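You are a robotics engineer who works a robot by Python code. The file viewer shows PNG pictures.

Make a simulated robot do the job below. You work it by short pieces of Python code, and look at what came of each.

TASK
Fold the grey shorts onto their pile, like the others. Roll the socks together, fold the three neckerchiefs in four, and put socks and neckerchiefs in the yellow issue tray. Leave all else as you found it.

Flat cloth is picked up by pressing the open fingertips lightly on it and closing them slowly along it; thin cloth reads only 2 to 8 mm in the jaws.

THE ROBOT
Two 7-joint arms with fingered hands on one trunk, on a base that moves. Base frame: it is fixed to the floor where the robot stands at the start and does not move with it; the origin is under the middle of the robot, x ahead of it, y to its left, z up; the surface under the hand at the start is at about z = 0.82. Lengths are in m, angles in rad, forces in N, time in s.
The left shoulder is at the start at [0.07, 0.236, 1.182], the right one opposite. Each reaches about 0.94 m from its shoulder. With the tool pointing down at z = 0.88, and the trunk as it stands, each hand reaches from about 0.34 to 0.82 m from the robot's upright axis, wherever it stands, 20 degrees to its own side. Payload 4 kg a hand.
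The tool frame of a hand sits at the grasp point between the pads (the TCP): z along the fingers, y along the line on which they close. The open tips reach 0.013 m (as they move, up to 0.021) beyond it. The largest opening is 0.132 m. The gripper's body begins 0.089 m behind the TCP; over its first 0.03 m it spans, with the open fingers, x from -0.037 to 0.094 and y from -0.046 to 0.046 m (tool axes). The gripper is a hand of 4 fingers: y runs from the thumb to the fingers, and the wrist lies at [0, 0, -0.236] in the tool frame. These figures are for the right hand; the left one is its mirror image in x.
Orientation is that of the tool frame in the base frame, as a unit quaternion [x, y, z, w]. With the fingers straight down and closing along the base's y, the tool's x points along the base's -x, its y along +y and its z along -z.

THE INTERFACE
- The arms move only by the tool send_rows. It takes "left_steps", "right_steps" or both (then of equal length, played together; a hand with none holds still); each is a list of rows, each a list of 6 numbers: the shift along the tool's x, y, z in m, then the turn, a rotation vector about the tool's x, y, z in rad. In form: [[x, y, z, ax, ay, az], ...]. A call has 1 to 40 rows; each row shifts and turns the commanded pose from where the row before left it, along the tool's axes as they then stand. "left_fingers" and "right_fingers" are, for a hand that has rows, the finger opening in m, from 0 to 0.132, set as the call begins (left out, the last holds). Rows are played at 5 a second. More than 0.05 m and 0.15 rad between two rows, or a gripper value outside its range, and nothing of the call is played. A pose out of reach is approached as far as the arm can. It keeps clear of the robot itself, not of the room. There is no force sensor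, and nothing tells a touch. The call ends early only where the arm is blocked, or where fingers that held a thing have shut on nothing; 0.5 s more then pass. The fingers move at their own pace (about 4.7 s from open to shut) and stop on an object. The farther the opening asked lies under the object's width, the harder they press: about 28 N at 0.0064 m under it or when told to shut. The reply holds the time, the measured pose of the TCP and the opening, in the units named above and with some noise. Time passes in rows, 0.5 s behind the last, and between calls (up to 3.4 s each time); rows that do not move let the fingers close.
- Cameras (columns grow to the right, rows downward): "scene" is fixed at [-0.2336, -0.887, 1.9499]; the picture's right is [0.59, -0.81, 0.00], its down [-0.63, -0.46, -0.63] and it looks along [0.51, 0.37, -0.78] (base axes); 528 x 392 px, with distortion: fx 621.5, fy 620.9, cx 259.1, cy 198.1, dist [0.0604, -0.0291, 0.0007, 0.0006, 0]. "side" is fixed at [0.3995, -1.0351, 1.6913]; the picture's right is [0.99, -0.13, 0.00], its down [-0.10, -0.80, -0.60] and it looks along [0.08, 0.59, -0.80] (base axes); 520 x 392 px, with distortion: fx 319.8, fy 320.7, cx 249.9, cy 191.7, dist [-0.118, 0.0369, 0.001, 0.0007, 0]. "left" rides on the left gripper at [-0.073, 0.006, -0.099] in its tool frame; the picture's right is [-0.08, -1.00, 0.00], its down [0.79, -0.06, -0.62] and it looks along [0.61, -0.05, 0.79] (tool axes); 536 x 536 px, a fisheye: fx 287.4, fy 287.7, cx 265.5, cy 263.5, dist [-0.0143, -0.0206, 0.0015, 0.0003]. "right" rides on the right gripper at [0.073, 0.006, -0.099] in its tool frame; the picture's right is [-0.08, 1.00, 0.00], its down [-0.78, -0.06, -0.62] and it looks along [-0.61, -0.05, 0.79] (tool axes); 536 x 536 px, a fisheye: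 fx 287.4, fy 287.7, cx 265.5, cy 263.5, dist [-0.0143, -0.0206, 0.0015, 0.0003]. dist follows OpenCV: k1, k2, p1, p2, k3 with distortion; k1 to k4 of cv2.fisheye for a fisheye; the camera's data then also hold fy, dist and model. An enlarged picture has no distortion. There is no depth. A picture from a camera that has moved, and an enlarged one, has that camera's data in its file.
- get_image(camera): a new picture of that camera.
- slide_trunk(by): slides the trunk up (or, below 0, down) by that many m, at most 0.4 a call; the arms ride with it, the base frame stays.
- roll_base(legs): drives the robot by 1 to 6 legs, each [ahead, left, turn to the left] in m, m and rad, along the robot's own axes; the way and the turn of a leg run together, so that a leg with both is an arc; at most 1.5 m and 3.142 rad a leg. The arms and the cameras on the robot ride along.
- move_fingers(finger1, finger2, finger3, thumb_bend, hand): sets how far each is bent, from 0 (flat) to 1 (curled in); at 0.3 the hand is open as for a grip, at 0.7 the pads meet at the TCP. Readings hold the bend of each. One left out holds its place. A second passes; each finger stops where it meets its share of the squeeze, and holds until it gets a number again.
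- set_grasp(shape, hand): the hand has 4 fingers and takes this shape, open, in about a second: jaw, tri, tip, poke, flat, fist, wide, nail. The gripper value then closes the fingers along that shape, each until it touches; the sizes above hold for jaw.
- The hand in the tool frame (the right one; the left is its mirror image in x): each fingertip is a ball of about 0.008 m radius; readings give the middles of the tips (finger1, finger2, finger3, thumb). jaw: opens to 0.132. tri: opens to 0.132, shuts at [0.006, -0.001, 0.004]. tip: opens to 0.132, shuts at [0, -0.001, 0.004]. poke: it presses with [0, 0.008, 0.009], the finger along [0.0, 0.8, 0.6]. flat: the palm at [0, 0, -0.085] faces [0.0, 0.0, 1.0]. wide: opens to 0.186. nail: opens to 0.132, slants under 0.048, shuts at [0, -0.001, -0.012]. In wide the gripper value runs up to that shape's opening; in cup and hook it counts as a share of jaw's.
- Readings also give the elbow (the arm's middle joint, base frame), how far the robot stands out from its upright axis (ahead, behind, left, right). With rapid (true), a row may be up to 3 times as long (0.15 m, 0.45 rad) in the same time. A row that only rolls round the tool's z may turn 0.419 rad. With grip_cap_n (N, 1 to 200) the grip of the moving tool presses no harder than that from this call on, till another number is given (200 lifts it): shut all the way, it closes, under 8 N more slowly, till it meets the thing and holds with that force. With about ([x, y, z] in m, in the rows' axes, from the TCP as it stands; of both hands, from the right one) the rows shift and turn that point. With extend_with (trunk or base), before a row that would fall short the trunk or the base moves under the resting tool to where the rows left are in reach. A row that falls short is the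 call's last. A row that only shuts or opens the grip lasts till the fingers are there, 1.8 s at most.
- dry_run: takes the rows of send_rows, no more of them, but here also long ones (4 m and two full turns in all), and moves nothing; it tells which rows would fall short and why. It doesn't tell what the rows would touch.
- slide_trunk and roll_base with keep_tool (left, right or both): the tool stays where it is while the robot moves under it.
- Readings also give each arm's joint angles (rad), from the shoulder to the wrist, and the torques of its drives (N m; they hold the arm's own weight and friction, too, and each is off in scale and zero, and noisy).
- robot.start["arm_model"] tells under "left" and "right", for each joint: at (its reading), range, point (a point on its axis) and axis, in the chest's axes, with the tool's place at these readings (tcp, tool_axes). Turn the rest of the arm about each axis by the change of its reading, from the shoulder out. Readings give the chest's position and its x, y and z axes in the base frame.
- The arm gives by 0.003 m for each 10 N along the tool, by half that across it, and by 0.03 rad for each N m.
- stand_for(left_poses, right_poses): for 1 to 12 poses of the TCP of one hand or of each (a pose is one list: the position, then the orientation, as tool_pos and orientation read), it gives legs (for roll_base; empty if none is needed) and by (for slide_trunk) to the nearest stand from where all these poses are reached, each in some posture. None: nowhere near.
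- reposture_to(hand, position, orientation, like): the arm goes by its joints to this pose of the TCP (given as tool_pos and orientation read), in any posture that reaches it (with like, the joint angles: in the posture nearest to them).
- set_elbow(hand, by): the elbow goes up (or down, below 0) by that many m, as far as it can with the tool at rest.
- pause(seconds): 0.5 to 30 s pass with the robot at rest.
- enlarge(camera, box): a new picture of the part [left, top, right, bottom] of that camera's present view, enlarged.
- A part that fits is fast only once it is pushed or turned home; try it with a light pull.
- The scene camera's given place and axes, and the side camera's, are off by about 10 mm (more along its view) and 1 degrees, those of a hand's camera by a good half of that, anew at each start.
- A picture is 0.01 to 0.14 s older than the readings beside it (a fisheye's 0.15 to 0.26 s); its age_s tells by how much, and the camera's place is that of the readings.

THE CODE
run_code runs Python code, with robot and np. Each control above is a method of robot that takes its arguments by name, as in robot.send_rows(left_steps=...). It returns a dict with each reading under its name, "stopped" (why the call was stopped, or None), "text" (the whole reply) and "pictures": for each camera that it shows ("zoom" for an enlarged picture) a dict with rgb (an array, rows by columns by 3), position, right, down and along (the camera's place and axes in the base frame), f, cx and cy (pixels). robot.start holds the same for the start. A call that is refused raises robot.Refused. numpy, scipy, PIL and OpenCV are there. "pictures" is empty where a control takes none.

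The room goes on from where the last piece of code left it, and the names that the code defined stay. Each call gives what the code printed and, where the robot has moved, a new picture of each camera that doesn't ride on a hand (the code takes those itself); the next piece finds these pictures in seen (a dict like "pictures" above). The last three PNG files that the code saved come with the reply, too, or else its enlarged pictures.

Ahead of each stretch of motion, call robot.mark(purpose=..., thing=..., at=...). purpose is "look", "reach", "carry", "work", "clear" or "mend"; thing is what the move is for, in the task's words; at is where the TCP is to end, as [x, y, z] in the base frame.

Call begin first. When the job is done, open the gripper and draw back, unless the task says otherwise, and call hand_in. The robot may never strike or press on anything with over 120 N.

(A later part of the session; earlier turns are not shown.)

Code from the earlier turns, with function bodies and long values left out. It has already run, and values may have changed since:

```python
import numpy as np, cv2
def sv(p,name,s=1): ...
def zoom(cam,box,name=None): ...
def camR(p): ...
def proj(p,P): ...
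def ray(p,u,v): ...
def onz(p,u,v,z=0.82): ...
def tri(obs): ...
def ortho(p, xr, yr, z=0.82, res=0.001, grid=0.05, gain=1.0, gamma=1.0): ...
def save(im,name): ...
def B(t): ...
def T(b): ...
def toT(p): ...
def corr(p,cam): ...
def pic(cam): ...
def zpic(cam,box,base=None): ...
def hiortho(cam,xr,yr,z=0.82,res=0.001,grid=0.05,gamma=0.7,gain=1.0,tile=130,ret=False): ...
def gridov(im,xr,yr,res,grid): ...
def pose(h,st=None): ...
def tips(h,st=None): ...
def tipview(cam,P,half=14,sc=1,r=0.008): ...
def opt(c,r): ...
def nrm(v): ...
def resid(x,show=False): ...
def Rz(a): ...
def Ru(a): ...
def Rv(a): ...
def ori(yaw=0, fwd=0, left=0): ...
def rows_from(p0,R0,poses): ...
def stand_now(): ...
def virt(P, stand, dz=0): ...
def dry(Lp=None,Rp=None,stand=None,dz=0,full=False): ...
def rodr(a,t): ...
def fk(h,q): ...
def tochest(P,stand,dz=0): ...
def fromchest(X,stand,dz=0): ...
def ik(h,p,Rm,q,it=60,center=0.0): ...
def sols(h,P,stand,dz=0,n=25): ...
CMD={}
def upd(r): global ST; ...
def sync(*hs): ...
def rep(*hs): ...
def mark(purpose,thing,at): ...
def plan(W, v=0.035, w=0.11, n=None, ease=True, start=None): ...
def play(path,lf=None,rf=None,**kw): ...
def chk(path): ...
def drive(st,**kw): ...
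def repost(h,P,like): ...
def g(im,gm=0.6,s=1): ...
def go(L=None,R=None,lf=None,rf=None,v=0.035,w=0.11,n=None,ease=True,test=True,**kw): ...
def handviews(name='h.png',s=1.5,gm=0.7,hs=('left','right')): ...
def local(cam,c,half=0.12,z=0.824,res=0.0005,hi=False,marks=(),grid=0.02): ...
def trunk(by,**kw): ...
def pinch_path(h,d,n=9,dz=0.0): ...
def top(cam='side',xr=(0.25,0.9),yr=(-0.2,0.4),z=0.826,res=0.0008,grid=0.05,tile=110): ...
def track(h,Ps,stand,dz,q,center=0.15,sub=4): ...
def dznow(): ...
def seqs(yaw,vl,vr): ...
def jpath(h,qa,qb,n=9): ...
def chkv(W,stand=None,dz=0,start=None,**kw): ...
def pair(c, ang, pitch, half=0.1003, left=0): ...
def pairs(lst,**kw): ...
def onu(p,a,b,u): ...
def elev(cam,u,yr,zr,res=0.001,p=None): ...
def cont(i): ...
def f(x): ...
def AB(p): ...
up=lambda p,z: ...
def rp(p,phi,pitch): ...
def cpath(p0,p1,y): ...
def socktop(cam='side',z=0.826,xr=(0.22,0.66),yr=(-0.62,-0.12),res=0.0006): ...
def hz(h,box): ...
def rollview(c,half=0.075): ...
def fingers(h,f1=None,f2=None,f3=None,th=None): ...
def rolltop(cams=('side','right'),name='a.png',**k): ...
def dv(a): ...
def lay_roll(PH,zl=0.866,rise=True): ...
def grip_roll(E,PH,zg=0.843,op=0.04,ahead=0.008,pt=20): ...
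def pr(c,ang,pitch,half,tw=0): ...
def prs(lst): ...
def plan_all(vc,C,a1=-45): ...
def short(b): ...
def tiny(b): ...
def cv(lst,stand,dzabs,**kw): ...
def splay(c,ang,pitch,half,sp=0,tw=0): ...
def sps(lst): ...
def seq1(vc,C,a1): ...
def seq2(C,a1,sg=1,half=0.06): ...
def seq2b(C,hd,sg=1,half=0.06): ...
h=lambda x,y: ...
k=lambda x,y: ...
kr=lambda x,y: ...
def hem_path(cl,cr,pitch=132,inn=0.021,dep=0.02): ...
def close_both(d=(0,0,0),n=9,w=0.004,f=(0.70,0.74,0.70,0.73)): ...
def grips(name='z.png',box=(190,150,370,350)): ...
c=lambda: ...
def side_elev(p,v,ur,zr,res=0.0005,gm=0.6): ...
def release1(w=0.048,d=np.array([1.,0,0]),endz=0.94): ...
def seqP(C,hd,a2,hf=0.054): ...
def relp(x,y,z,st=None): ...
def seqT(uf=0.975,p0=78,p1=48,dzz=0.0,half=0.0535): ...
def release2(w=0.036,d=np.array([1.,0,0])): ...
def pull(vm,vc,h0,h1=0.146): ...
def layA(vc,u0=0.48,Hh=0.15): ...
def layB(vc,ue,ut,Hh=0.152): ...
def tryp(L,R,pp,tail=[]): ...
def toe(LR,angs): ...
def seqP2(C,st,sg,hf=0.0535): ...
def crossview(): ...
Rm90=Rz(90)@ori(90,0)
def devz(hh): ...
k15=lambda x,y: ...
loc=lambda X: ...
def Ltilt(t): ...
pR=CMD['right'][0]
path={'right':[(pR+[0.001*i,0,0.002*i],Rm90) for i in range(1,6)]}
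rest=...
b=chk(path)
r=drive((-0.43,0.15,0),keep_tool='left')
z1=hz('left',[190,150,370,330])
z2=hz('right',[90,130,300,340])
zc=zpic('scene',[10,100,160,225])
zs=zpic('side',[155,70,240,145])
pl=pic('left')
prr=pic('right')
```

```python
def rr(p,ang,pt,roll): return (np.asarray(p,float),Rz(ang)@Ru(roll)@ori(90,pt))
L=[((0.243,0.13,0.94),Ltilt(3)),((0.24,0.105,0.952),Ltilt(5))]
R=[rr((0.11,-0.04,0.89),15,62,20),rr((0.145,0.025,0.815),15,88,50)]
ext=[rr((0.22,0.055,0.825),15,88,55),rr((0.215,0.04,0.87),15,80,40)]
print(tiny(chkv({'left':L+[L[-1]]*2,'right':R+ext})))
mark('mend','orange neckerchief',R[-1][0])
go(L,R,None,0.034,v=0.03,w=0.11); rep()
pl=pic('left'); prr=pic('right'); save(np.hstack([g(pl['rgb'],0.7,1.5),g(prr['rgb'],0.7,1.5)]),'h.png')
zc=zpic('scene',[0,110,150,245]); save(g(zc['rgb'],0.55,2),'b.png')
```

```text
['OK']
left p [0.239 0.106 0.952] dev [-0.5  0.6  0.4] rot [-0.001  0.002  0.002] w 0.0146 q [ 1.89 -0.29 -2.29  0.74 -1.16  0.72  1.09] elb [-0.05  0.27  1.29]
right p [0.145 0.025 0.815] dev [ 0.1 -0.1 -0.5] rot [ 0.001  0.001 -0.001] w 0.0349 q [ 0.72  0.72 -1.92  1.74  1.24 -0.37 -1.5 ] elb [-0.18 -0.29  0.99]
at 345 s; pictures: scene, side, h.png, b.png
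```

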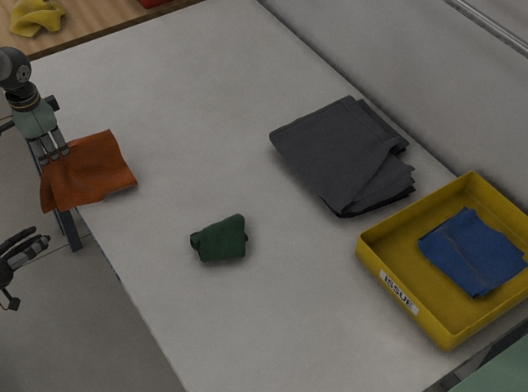

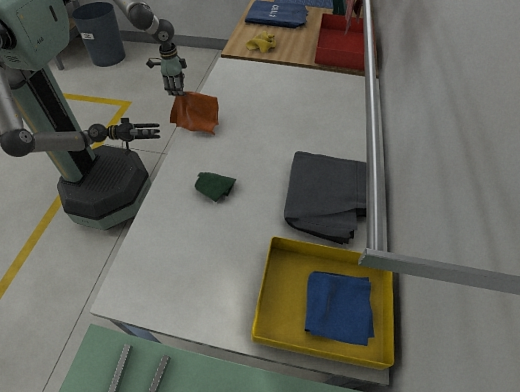

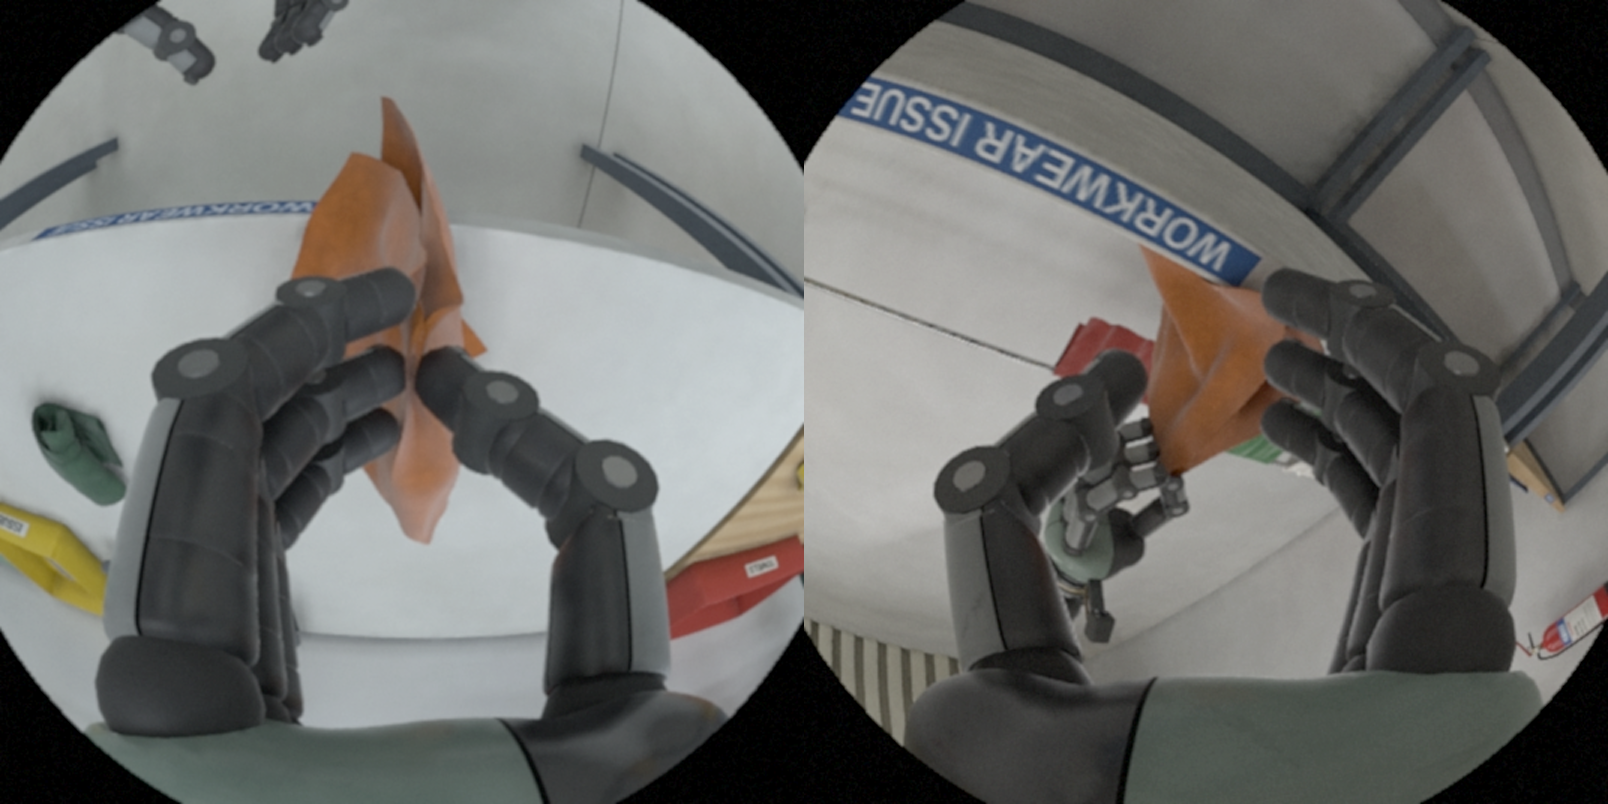

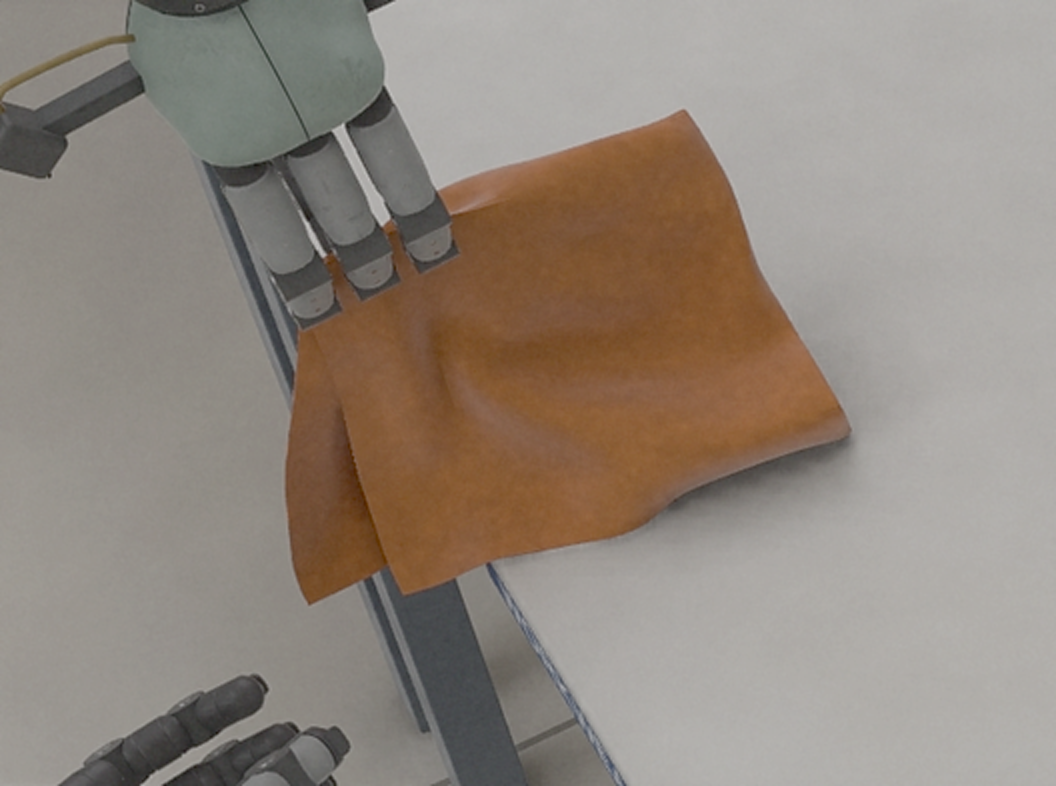

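```python
zl=hz('left',[200,50,350,230]); save(g(zl['rgb'],0.7,1.6),'z.png')
zs=zpic('side',[150,70,235,145]); save(g(zs['rgb'],0.7,2),'a.png')
F,e=tri([(pl,*k(382,97)),(zc,*h(308,603))]); Rr,e2=tri([(pl,*k(352,153)),(zc,*h(403,594))]); print(F,e,Rr,e2)
print('table edge',onz(zc,*h(490,562),0.821))
P=F+[0.013,0.006,0.02]
for ang in (10,20):
  for rl in (120,145):
    R=[rr(P+[-0.045,-0.008,0],ang-5,88,80),rr(P,ang-5,88,85),rr((0.2,0.22,0.83),ang+5,85,105),rr((0.215,0.35,0.835),ang+15,82,rl),rr((0.16,0.33,0.83),ang+15,80,rl)]
    L=[CMD['left']]*2+[((0.24,0.15,0.92),Ltilt(5)),((0.243,0.21,0.86),Ltilt(5)),((0.243,0.21,0.90),Ltilt(5))]
    print(ang,rl,tiny(chkv({'left':L,'right':R})))
```

```text
[0.174 0.089 0.806] [0.0017712900580212116, 0.001771290058021213] [0.207 0.075 0.803] [0.0017066072569270581, 0.001706607256927058]
table edge [0.242 0.057 0.821]
10 120 ['OK']
10 145 ['OK']
20 120 ['OK']
20 145 ['OK']
at 345 s; pictures: scene, side, z.png, a.png
```

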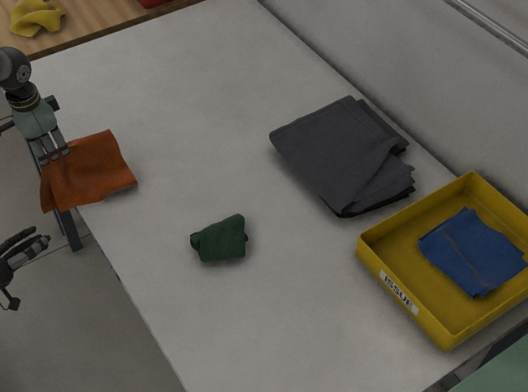

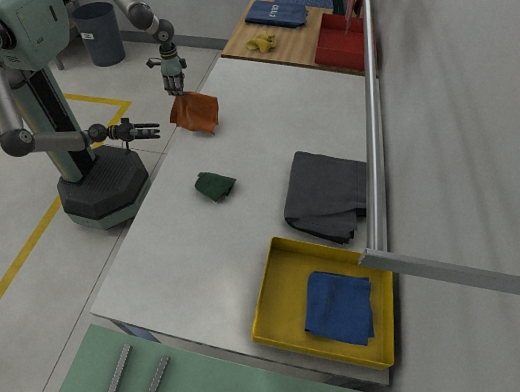

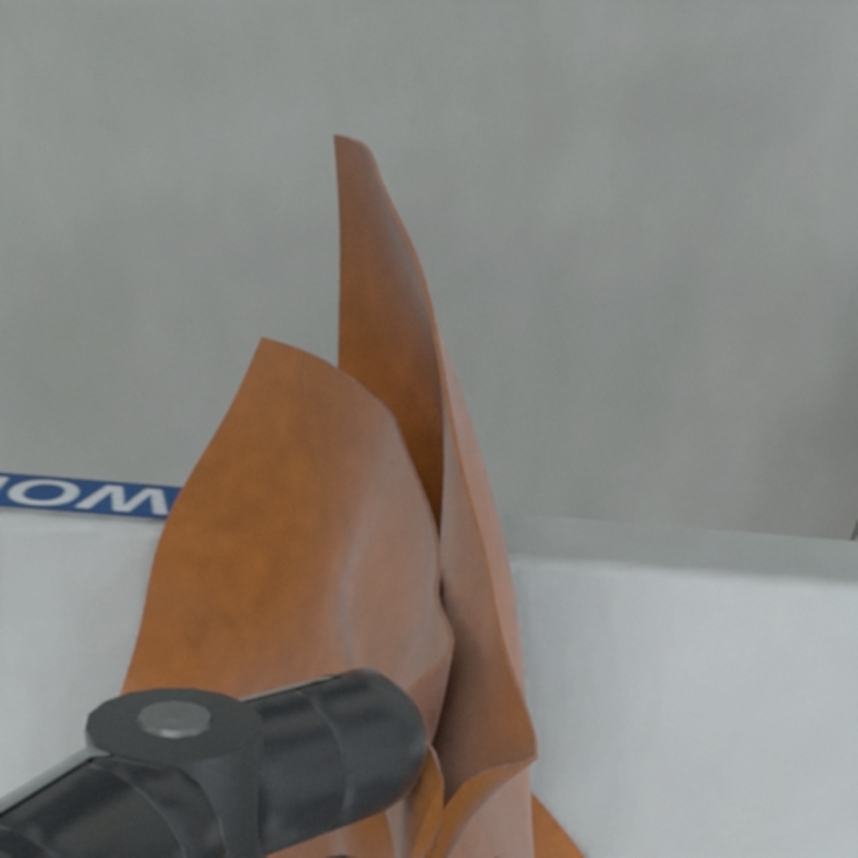

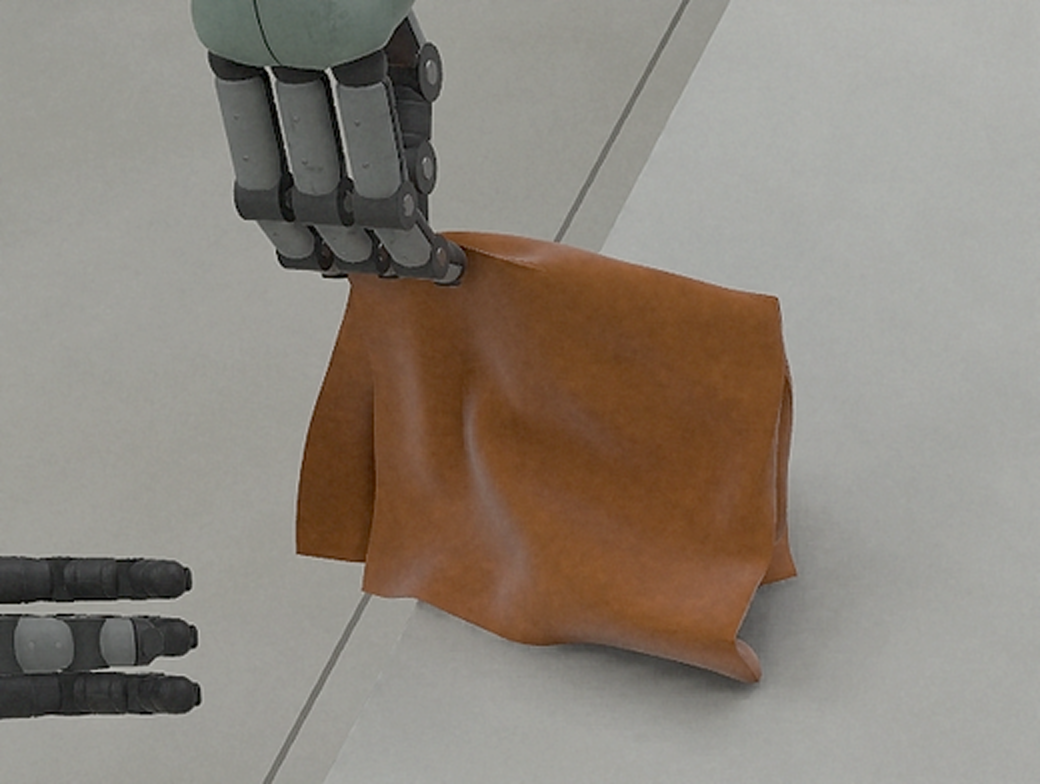

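```python
P=np.array([0.187,0.097,0.829])
mark('mend','orange neckerchief',P)
go(None,[rr((0.142,0.08,0.826),10,88,78),rr(P,8,88,85)],v=0.022,w=0.11); rep(); handviews('h1.png')
print(tips('right'))
```

```text
left p [0.239 0.106 0.952] dev [-1.2  0.9  0.4] rot [-0.001  0.002  0.002] w 0.0146 q [ 1.89 -0.28 -2.29  0.74 -1.16  0.72  1.1 ] elb [-0.05  0.27  1.29]
right p [0.187 0.097 0.829] dev [-0.2  0.3 -0.2] rot [-0.003  0.001 -0.002] w 0.0349 q [ 0.52  0.47 -1.53  1.61  1.13 -0.39 -1.11] elb [-0.2  -0.21  0.93]
[[0.187 0.12  0.804]
 [0.187 0.123 0.826]
 [0.187 0.123 0.849]
 [0.194 0.071 0.832]]
at 347 s; pictures: scene, side, h1.png
```

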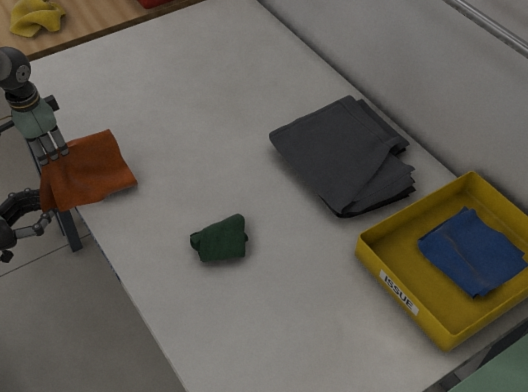

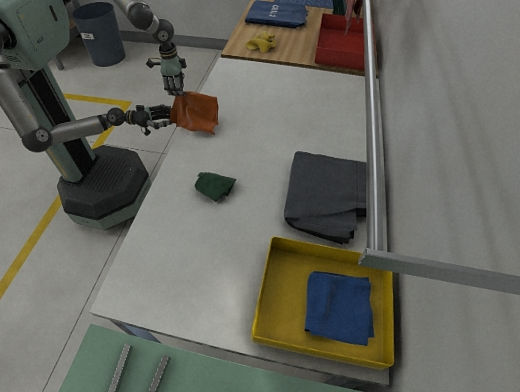

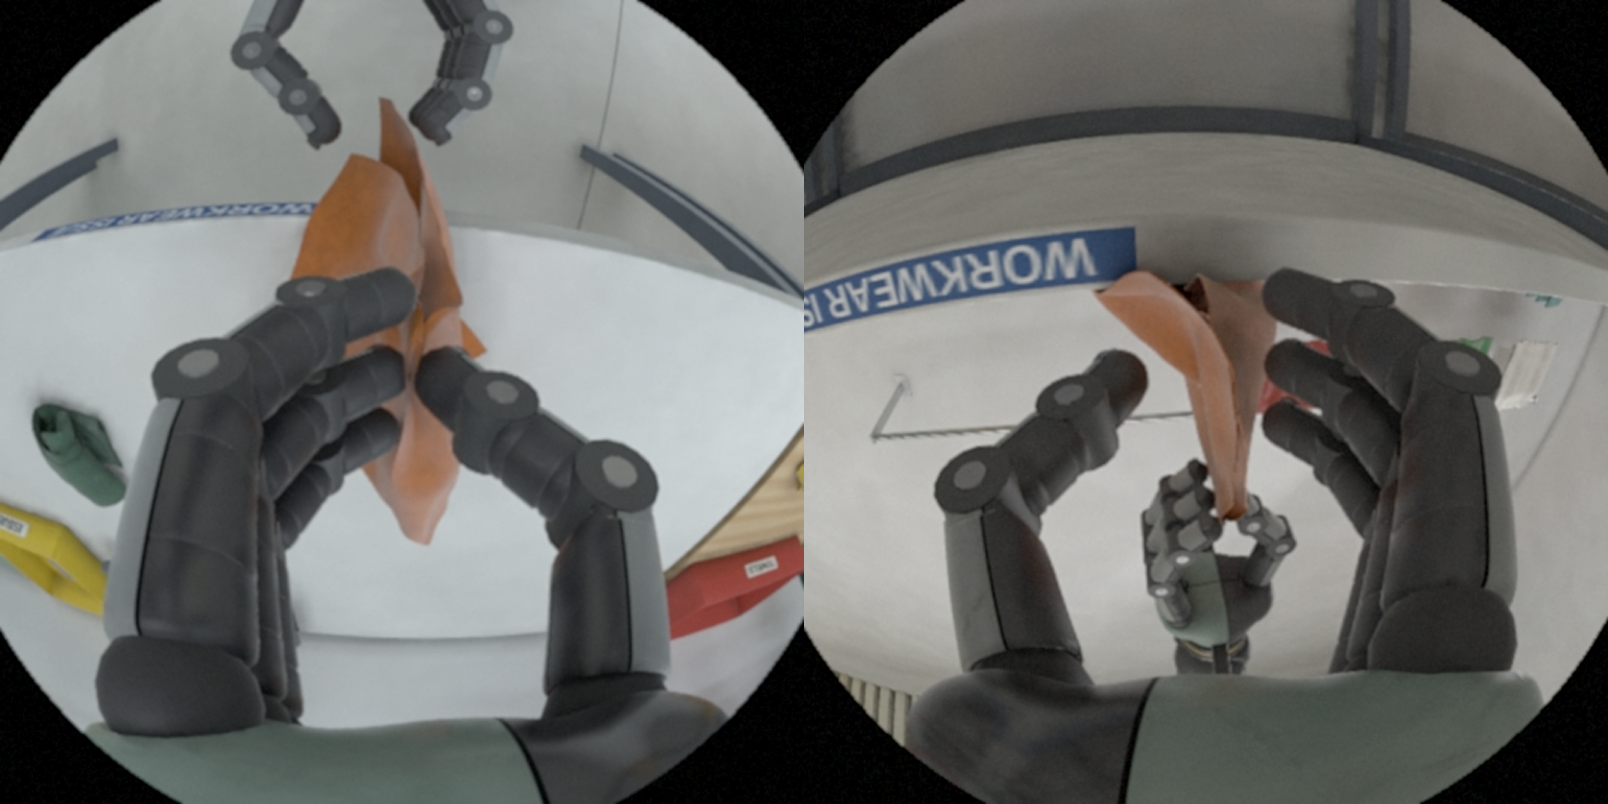

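```python
play({'right':pinch_path('right',(0.001,0.007,0),5)},None,0.004); fingers('right',0.70,0.74,0.70,0.73)
go(None,[rr((0.192,0.15,0.835),10,88,92)],v=0.02); rep(); handviews()
```

```text
left p [0.239 0.106 0.952] dev [-0.9  1.1  0.4] rot [-0.001  0.002  0.002] w 0.0146 q [ 1.89 -0.28 -2.29  0.74 -1.16  0.72  1.1 ] elb [-0.05  0.27  1.29]
right p [0.192 0.15  0.835] dev [-0.3  0.1  0. ] rot [-0.001  0.001  0.002] w 0.0139 q [ 0.52  0.36 -1.5   1.56  1.09 -0.38 -1.03] elb [-0.19 -0.18  0.92]
at 352 s; pictures: scene, side, h.png
```

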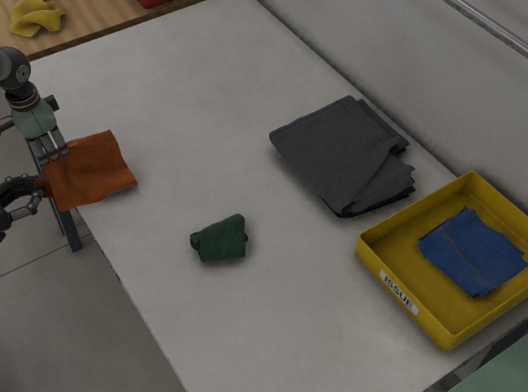

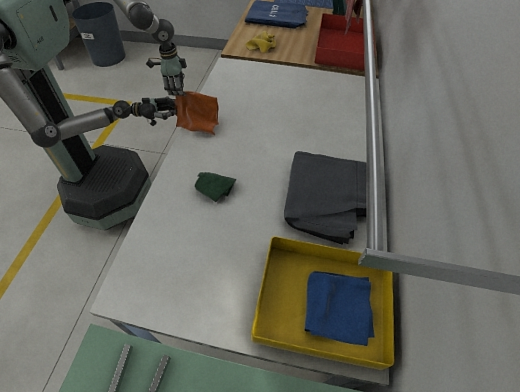

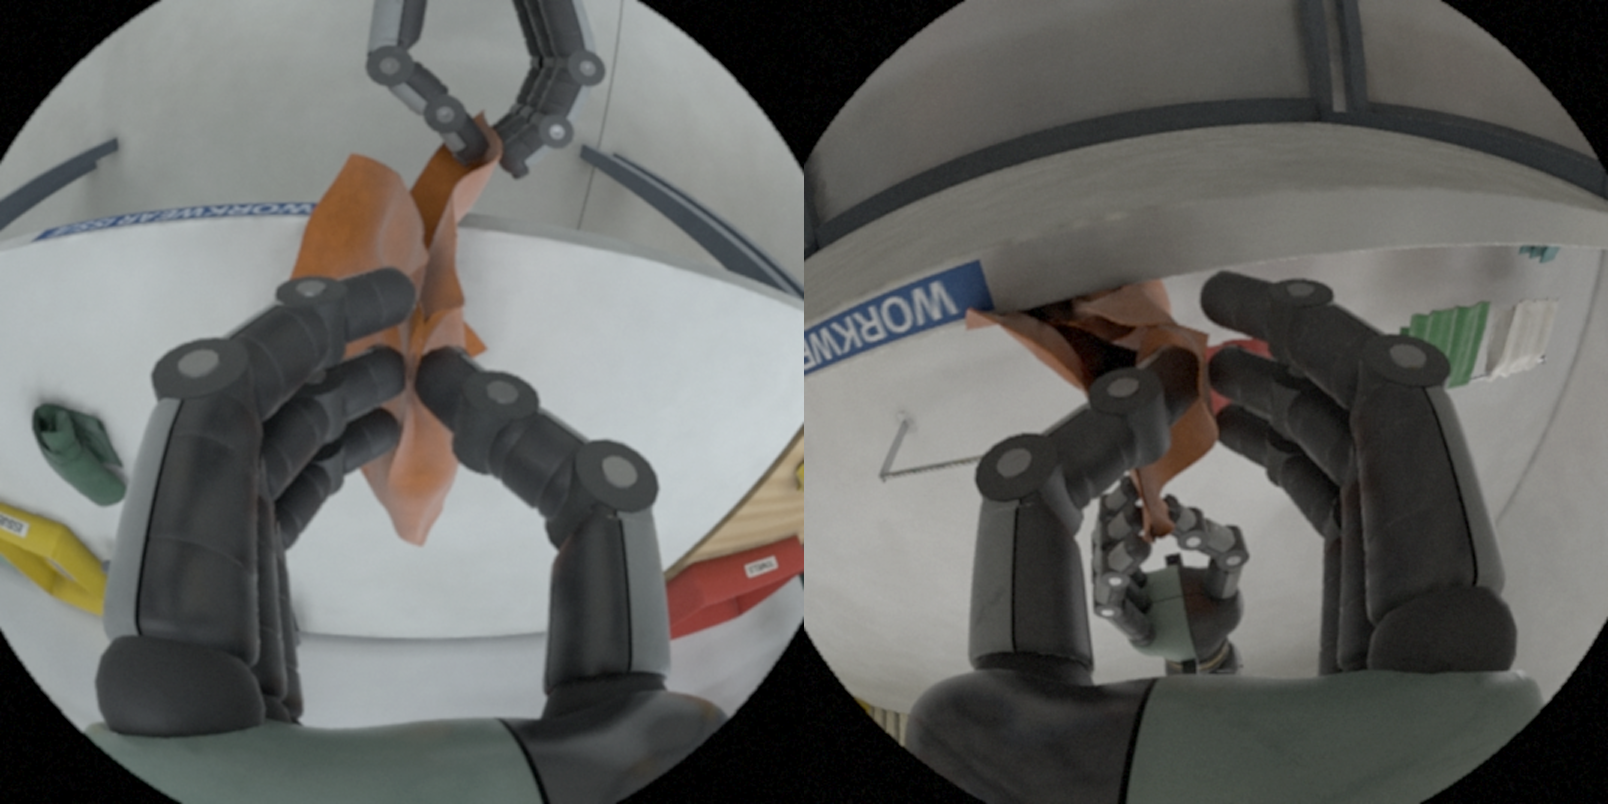

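```python
L=[((0.24,0.13,0.925),Ltilt(5)),((0.243,0.175,0.885),Ltilt(4)),((0.245,0.215,0.853),Ltilt(3))]
R=[rr((0.20,0.22,0.84),14,87,112),rr((0.208,0.297,0.84),20,85,138),rr((0.213,0.345,0.834),22,85,155)]
print(tiny(chkv({'left':L,'right':R})))
mark('mend','orange neckerchief',R[-1][0])
go(L,R,v=0.02,w=0.1); rep(); handviews()
zc=zpic('scene',[0,70,170,225]); save(g(zc['rgb'],0.55,2),'b.png')
zs=zpic('side',[150,60,245,145]); save(g(zs['rgb'],0.7,2),'a.png')
```

```text
['OK']
left p [0.244 0.216 0.853] dev [-1.1  0.7 -0.3] rot [-0.001  0.001  0.001] w 0.0146 q [ 1.75 -0.01 -2.23  0.94 -1.08  0.48  1.02] elb [-0.02  0.36  1.25]
right p [0.213 0.344 0.834] dev [ 0.4 -0.8 -0.2] rot [-0.002  0.005 -0.002] w 0.0139 q [ 0.46 -0.1  -1.25  1.07  0.77 -0.03  0.02] elb [-0.2  -0.02  0.9 ]
at 355 s; pictures: scene, side, h.png, b.png, a.png
```

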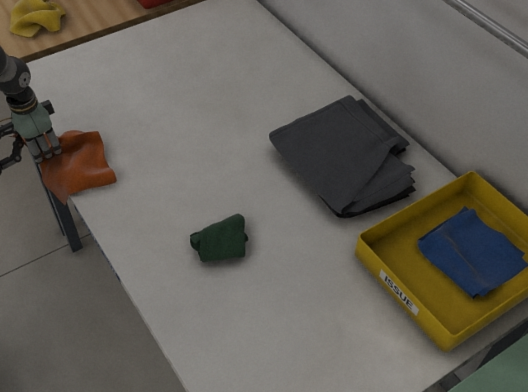

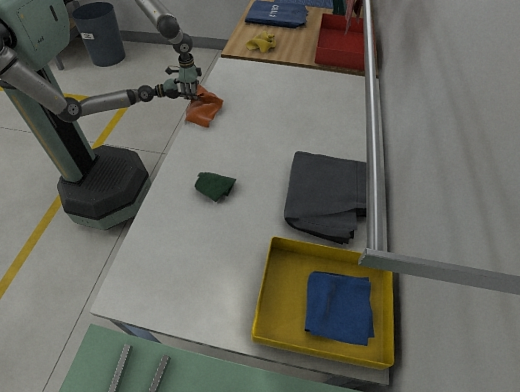

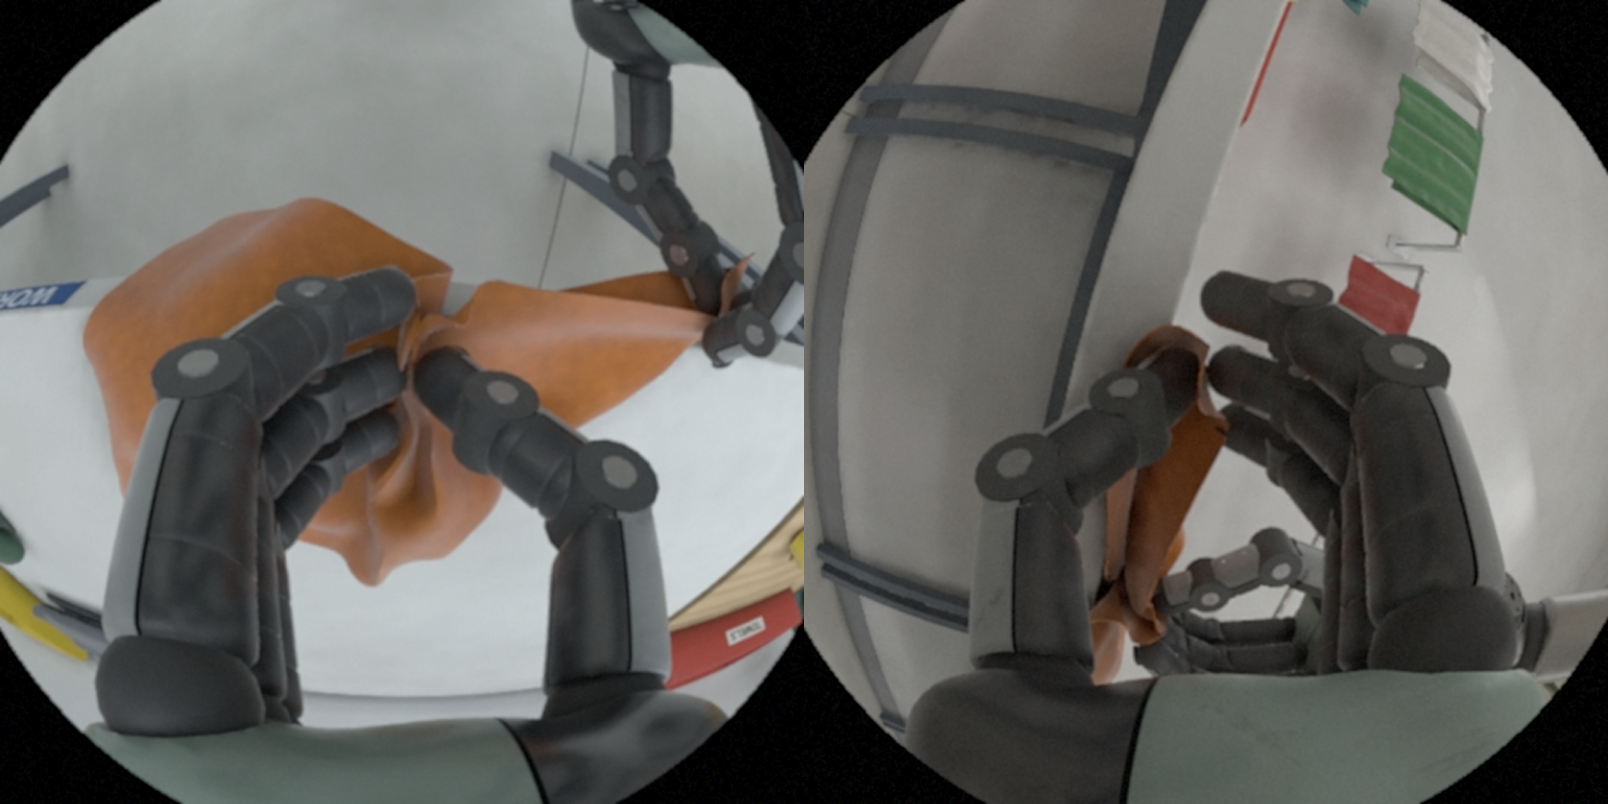

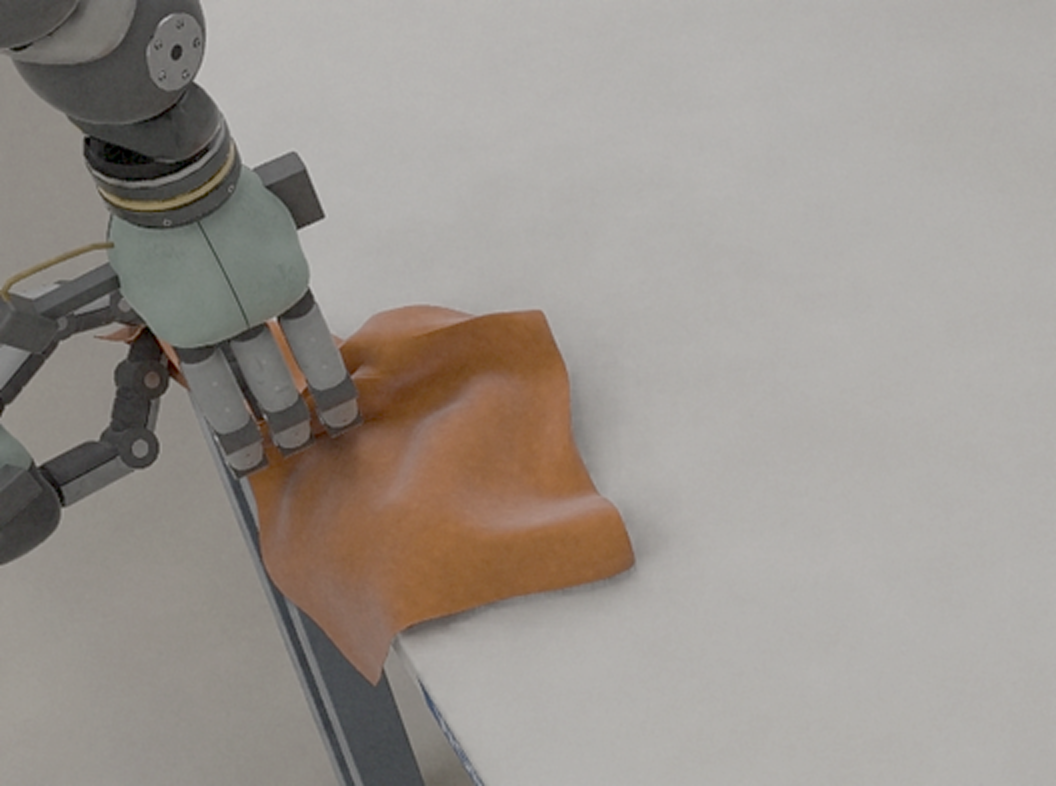

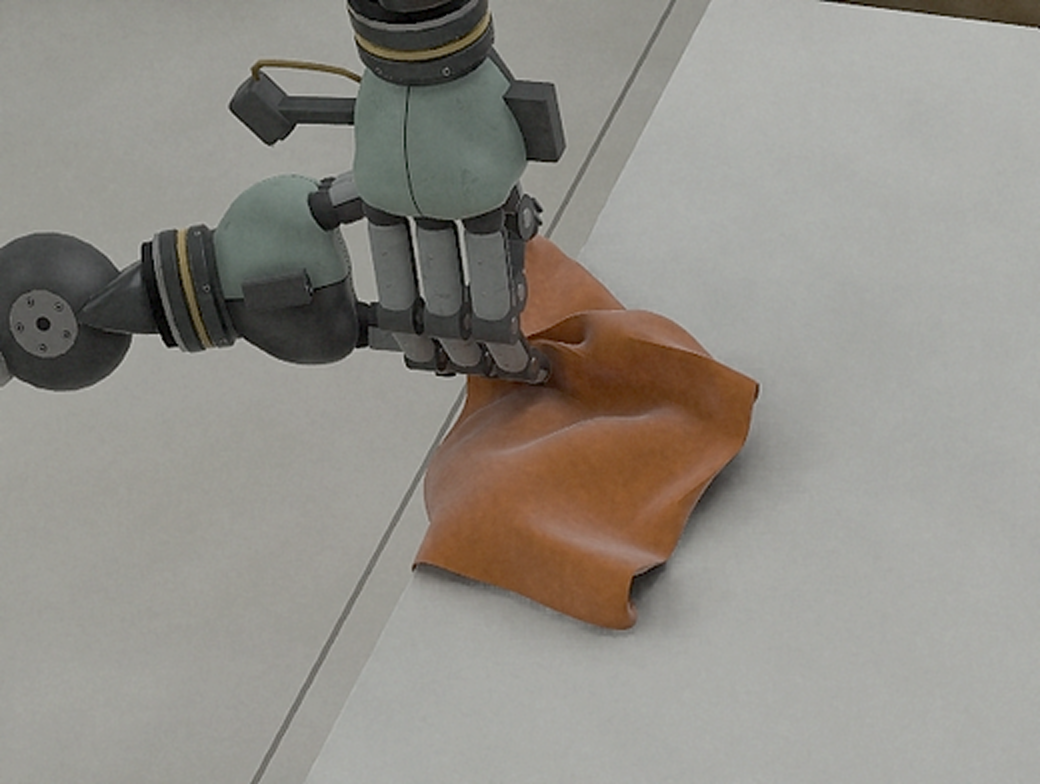

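```python
grips()
def rl(p,ang,pt,roll): return (np.asarray(p,float),Rz(ang)@Ru(roll)@ori(90,pt))
L1=[((0.245,0.215,0.90),Ltilt(3)),rp((0.235,0.25,1.0),75,10),rp((0.20,0.40,1.04),35,30),rp((0.17,0.50,1.04),0,45)]
R1=[CMD['right'],CMD['right'],CMD['right'],rr((0.22,0.33,0.86),20,85,140)]
for endp in (55,70):
  for z in (1.30,1.36):
    L2=[rp((0.16,0.51,1.04),-10,50)]*3
    R2=[rr((0.245,0.25,0.98),12,82,80),rr((0.24,0.17,1.15),5,72,25),rr((0.20,0.13,z),0,endp,0)]
    print(endp,z,tiny(chkv({'left':L1+L2,'right':R1+R2})))
```

```text
55 1.3 ['OK']
55 1.36 ['OK']
70 1.3 ['OK']
70 1.36 ['OK']
at 355 s; pictures: scene, side, z.png
```

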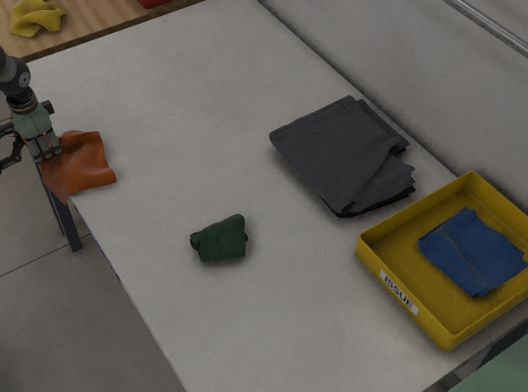

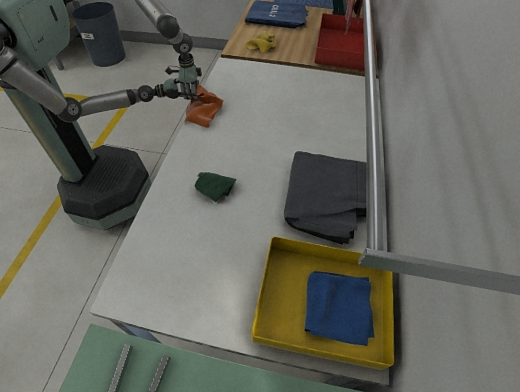

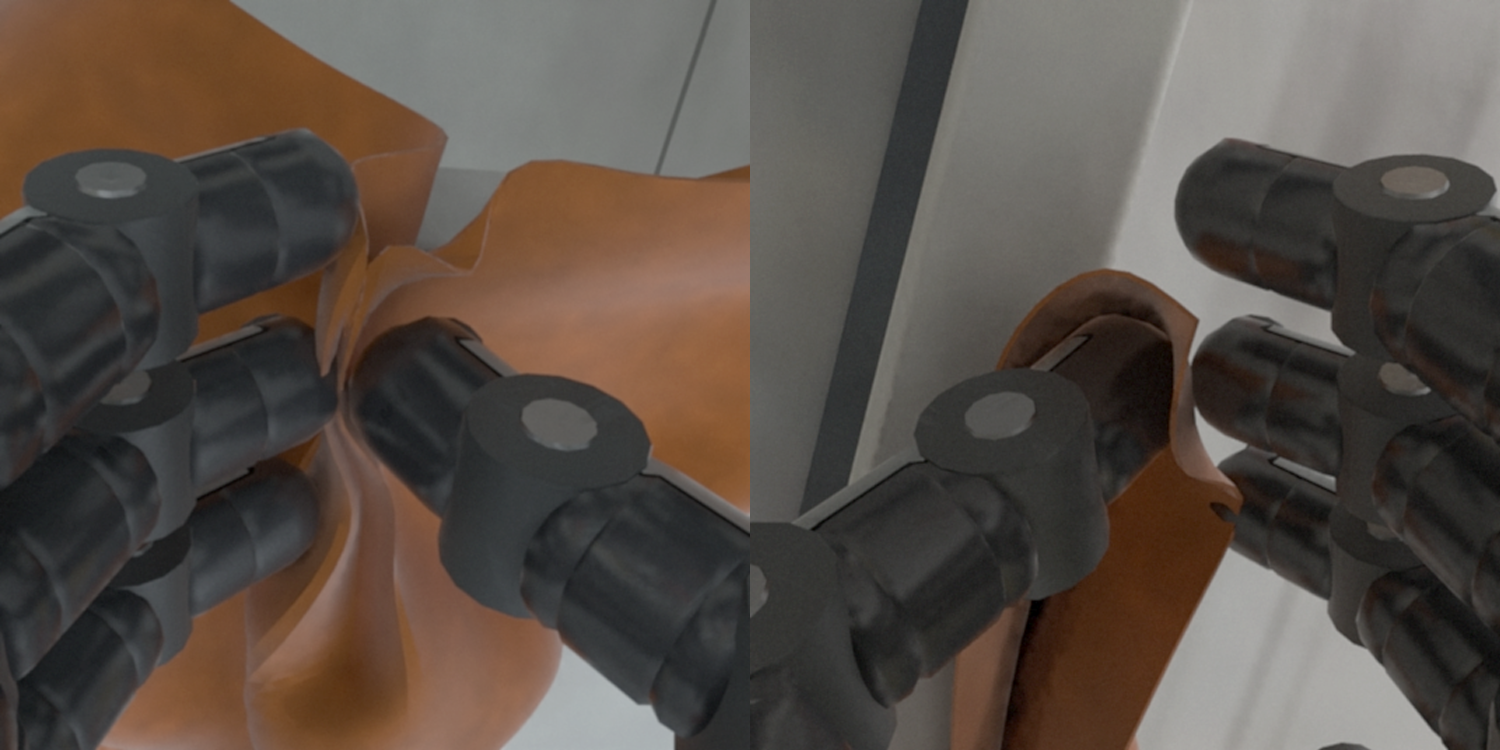

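```python
mark('mend','orange neckerchief',(0.45,0.13,1.36))
pL=CMD['left'][0]
path={'left':[(pL+[0,0,0.001*i],Ltilt(3)) for i in range(1,4)],'right':[CMD['right']]*3}
L2=[rp((0.17,0.50,1.04),-10,50)]*3
R2=[rr((0.25,0.25,0.98),12,82,80),rr((0.25,0.17,1.15),5,72,25),rr((0.22,0.13,1.36),0,58,0)]
rest=plan({'left':L1+L2,'right':R1+R2},v=0.035,w=0.12,start={hh:path[hh][-1] for hh in path})
for hh in path: path[hh]+=rest[hh]
b=chk(path); print(len(path['left']),b); assert b==['every row is in reach']
play(path,0.05,None); rep()
drive((-0.21,0.15,0)); rep()
```

```text
44 ['every row is in reach']
NOTE ['right hand out of reach, approached as far as the arm can: row 3 (row 3: joint 6 at its end (1 is at the shoulder); short by 0.006 m and 0.017 rad)']
left p [0.169 0.501 1.04 ] dev [-1.   1.3 -0.4] rot [0.001 0.    0.   ] w 0.0499 q [ 2.24  1.4  -2.15  2.17 -0.82 -0.33 -1.1 ] elb [-0.29  0.73  1.24]
right p [0.225 0.134 1.339] dev [  5.    3.7 -21.1] rot [ 0.042 -0.019 -0.   ] w 0.0139 q [ 1.27 -0.17 -0.4   1.74 -0.09 -2.02 -2.59] elb [-0.03 -0.01  1.13]
stand [-0.21   0.149  0.146]
left p [0.391 0.496 1.04 ] dev [0. 0. 0.] rot [0. 0. 0.] w 0.0499 q [ 2.24  1.4  -2.15  2.17 -0.82 -0.33 -1.09] elb [-0.06  0.72  1.24]
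right p [0.446 0.128 1.339] dev [0. 0. 0.] rot [0. 0. 0.] w 0.0139 q [ 1.27 -0.17 -0.4   1.74 -0.1  -2.02 -2.59] elb [ 0.19 -0.02  1.13]
at 369 s; pictures: scene, side
```

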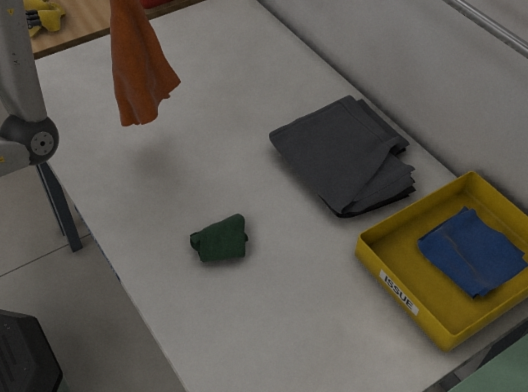

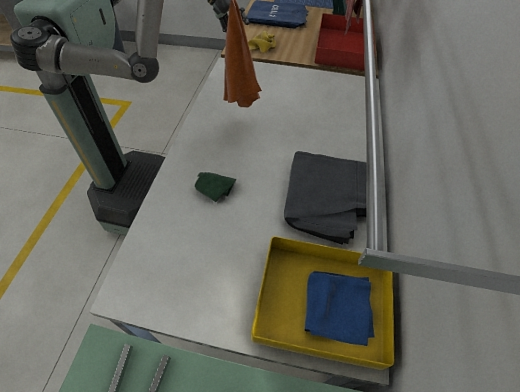

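```python
pl=pic('left'); prr=pic('right'); save(np.hstack([g(pl['rgb'],0.7,1.5),g(prr['rgb'],0.7,1.5)]),'h.png')
zc=zpic('scene',[70,0,240,170]); save(g(zc['rgb'],0.55,2),'b.png')
zs=zpic('side',[180,0,290,130]); save(g(zs['rgb'],0.7,2),'a.png')
```

```text
at 373 s; pictures: h.png, b.png, a.png
```

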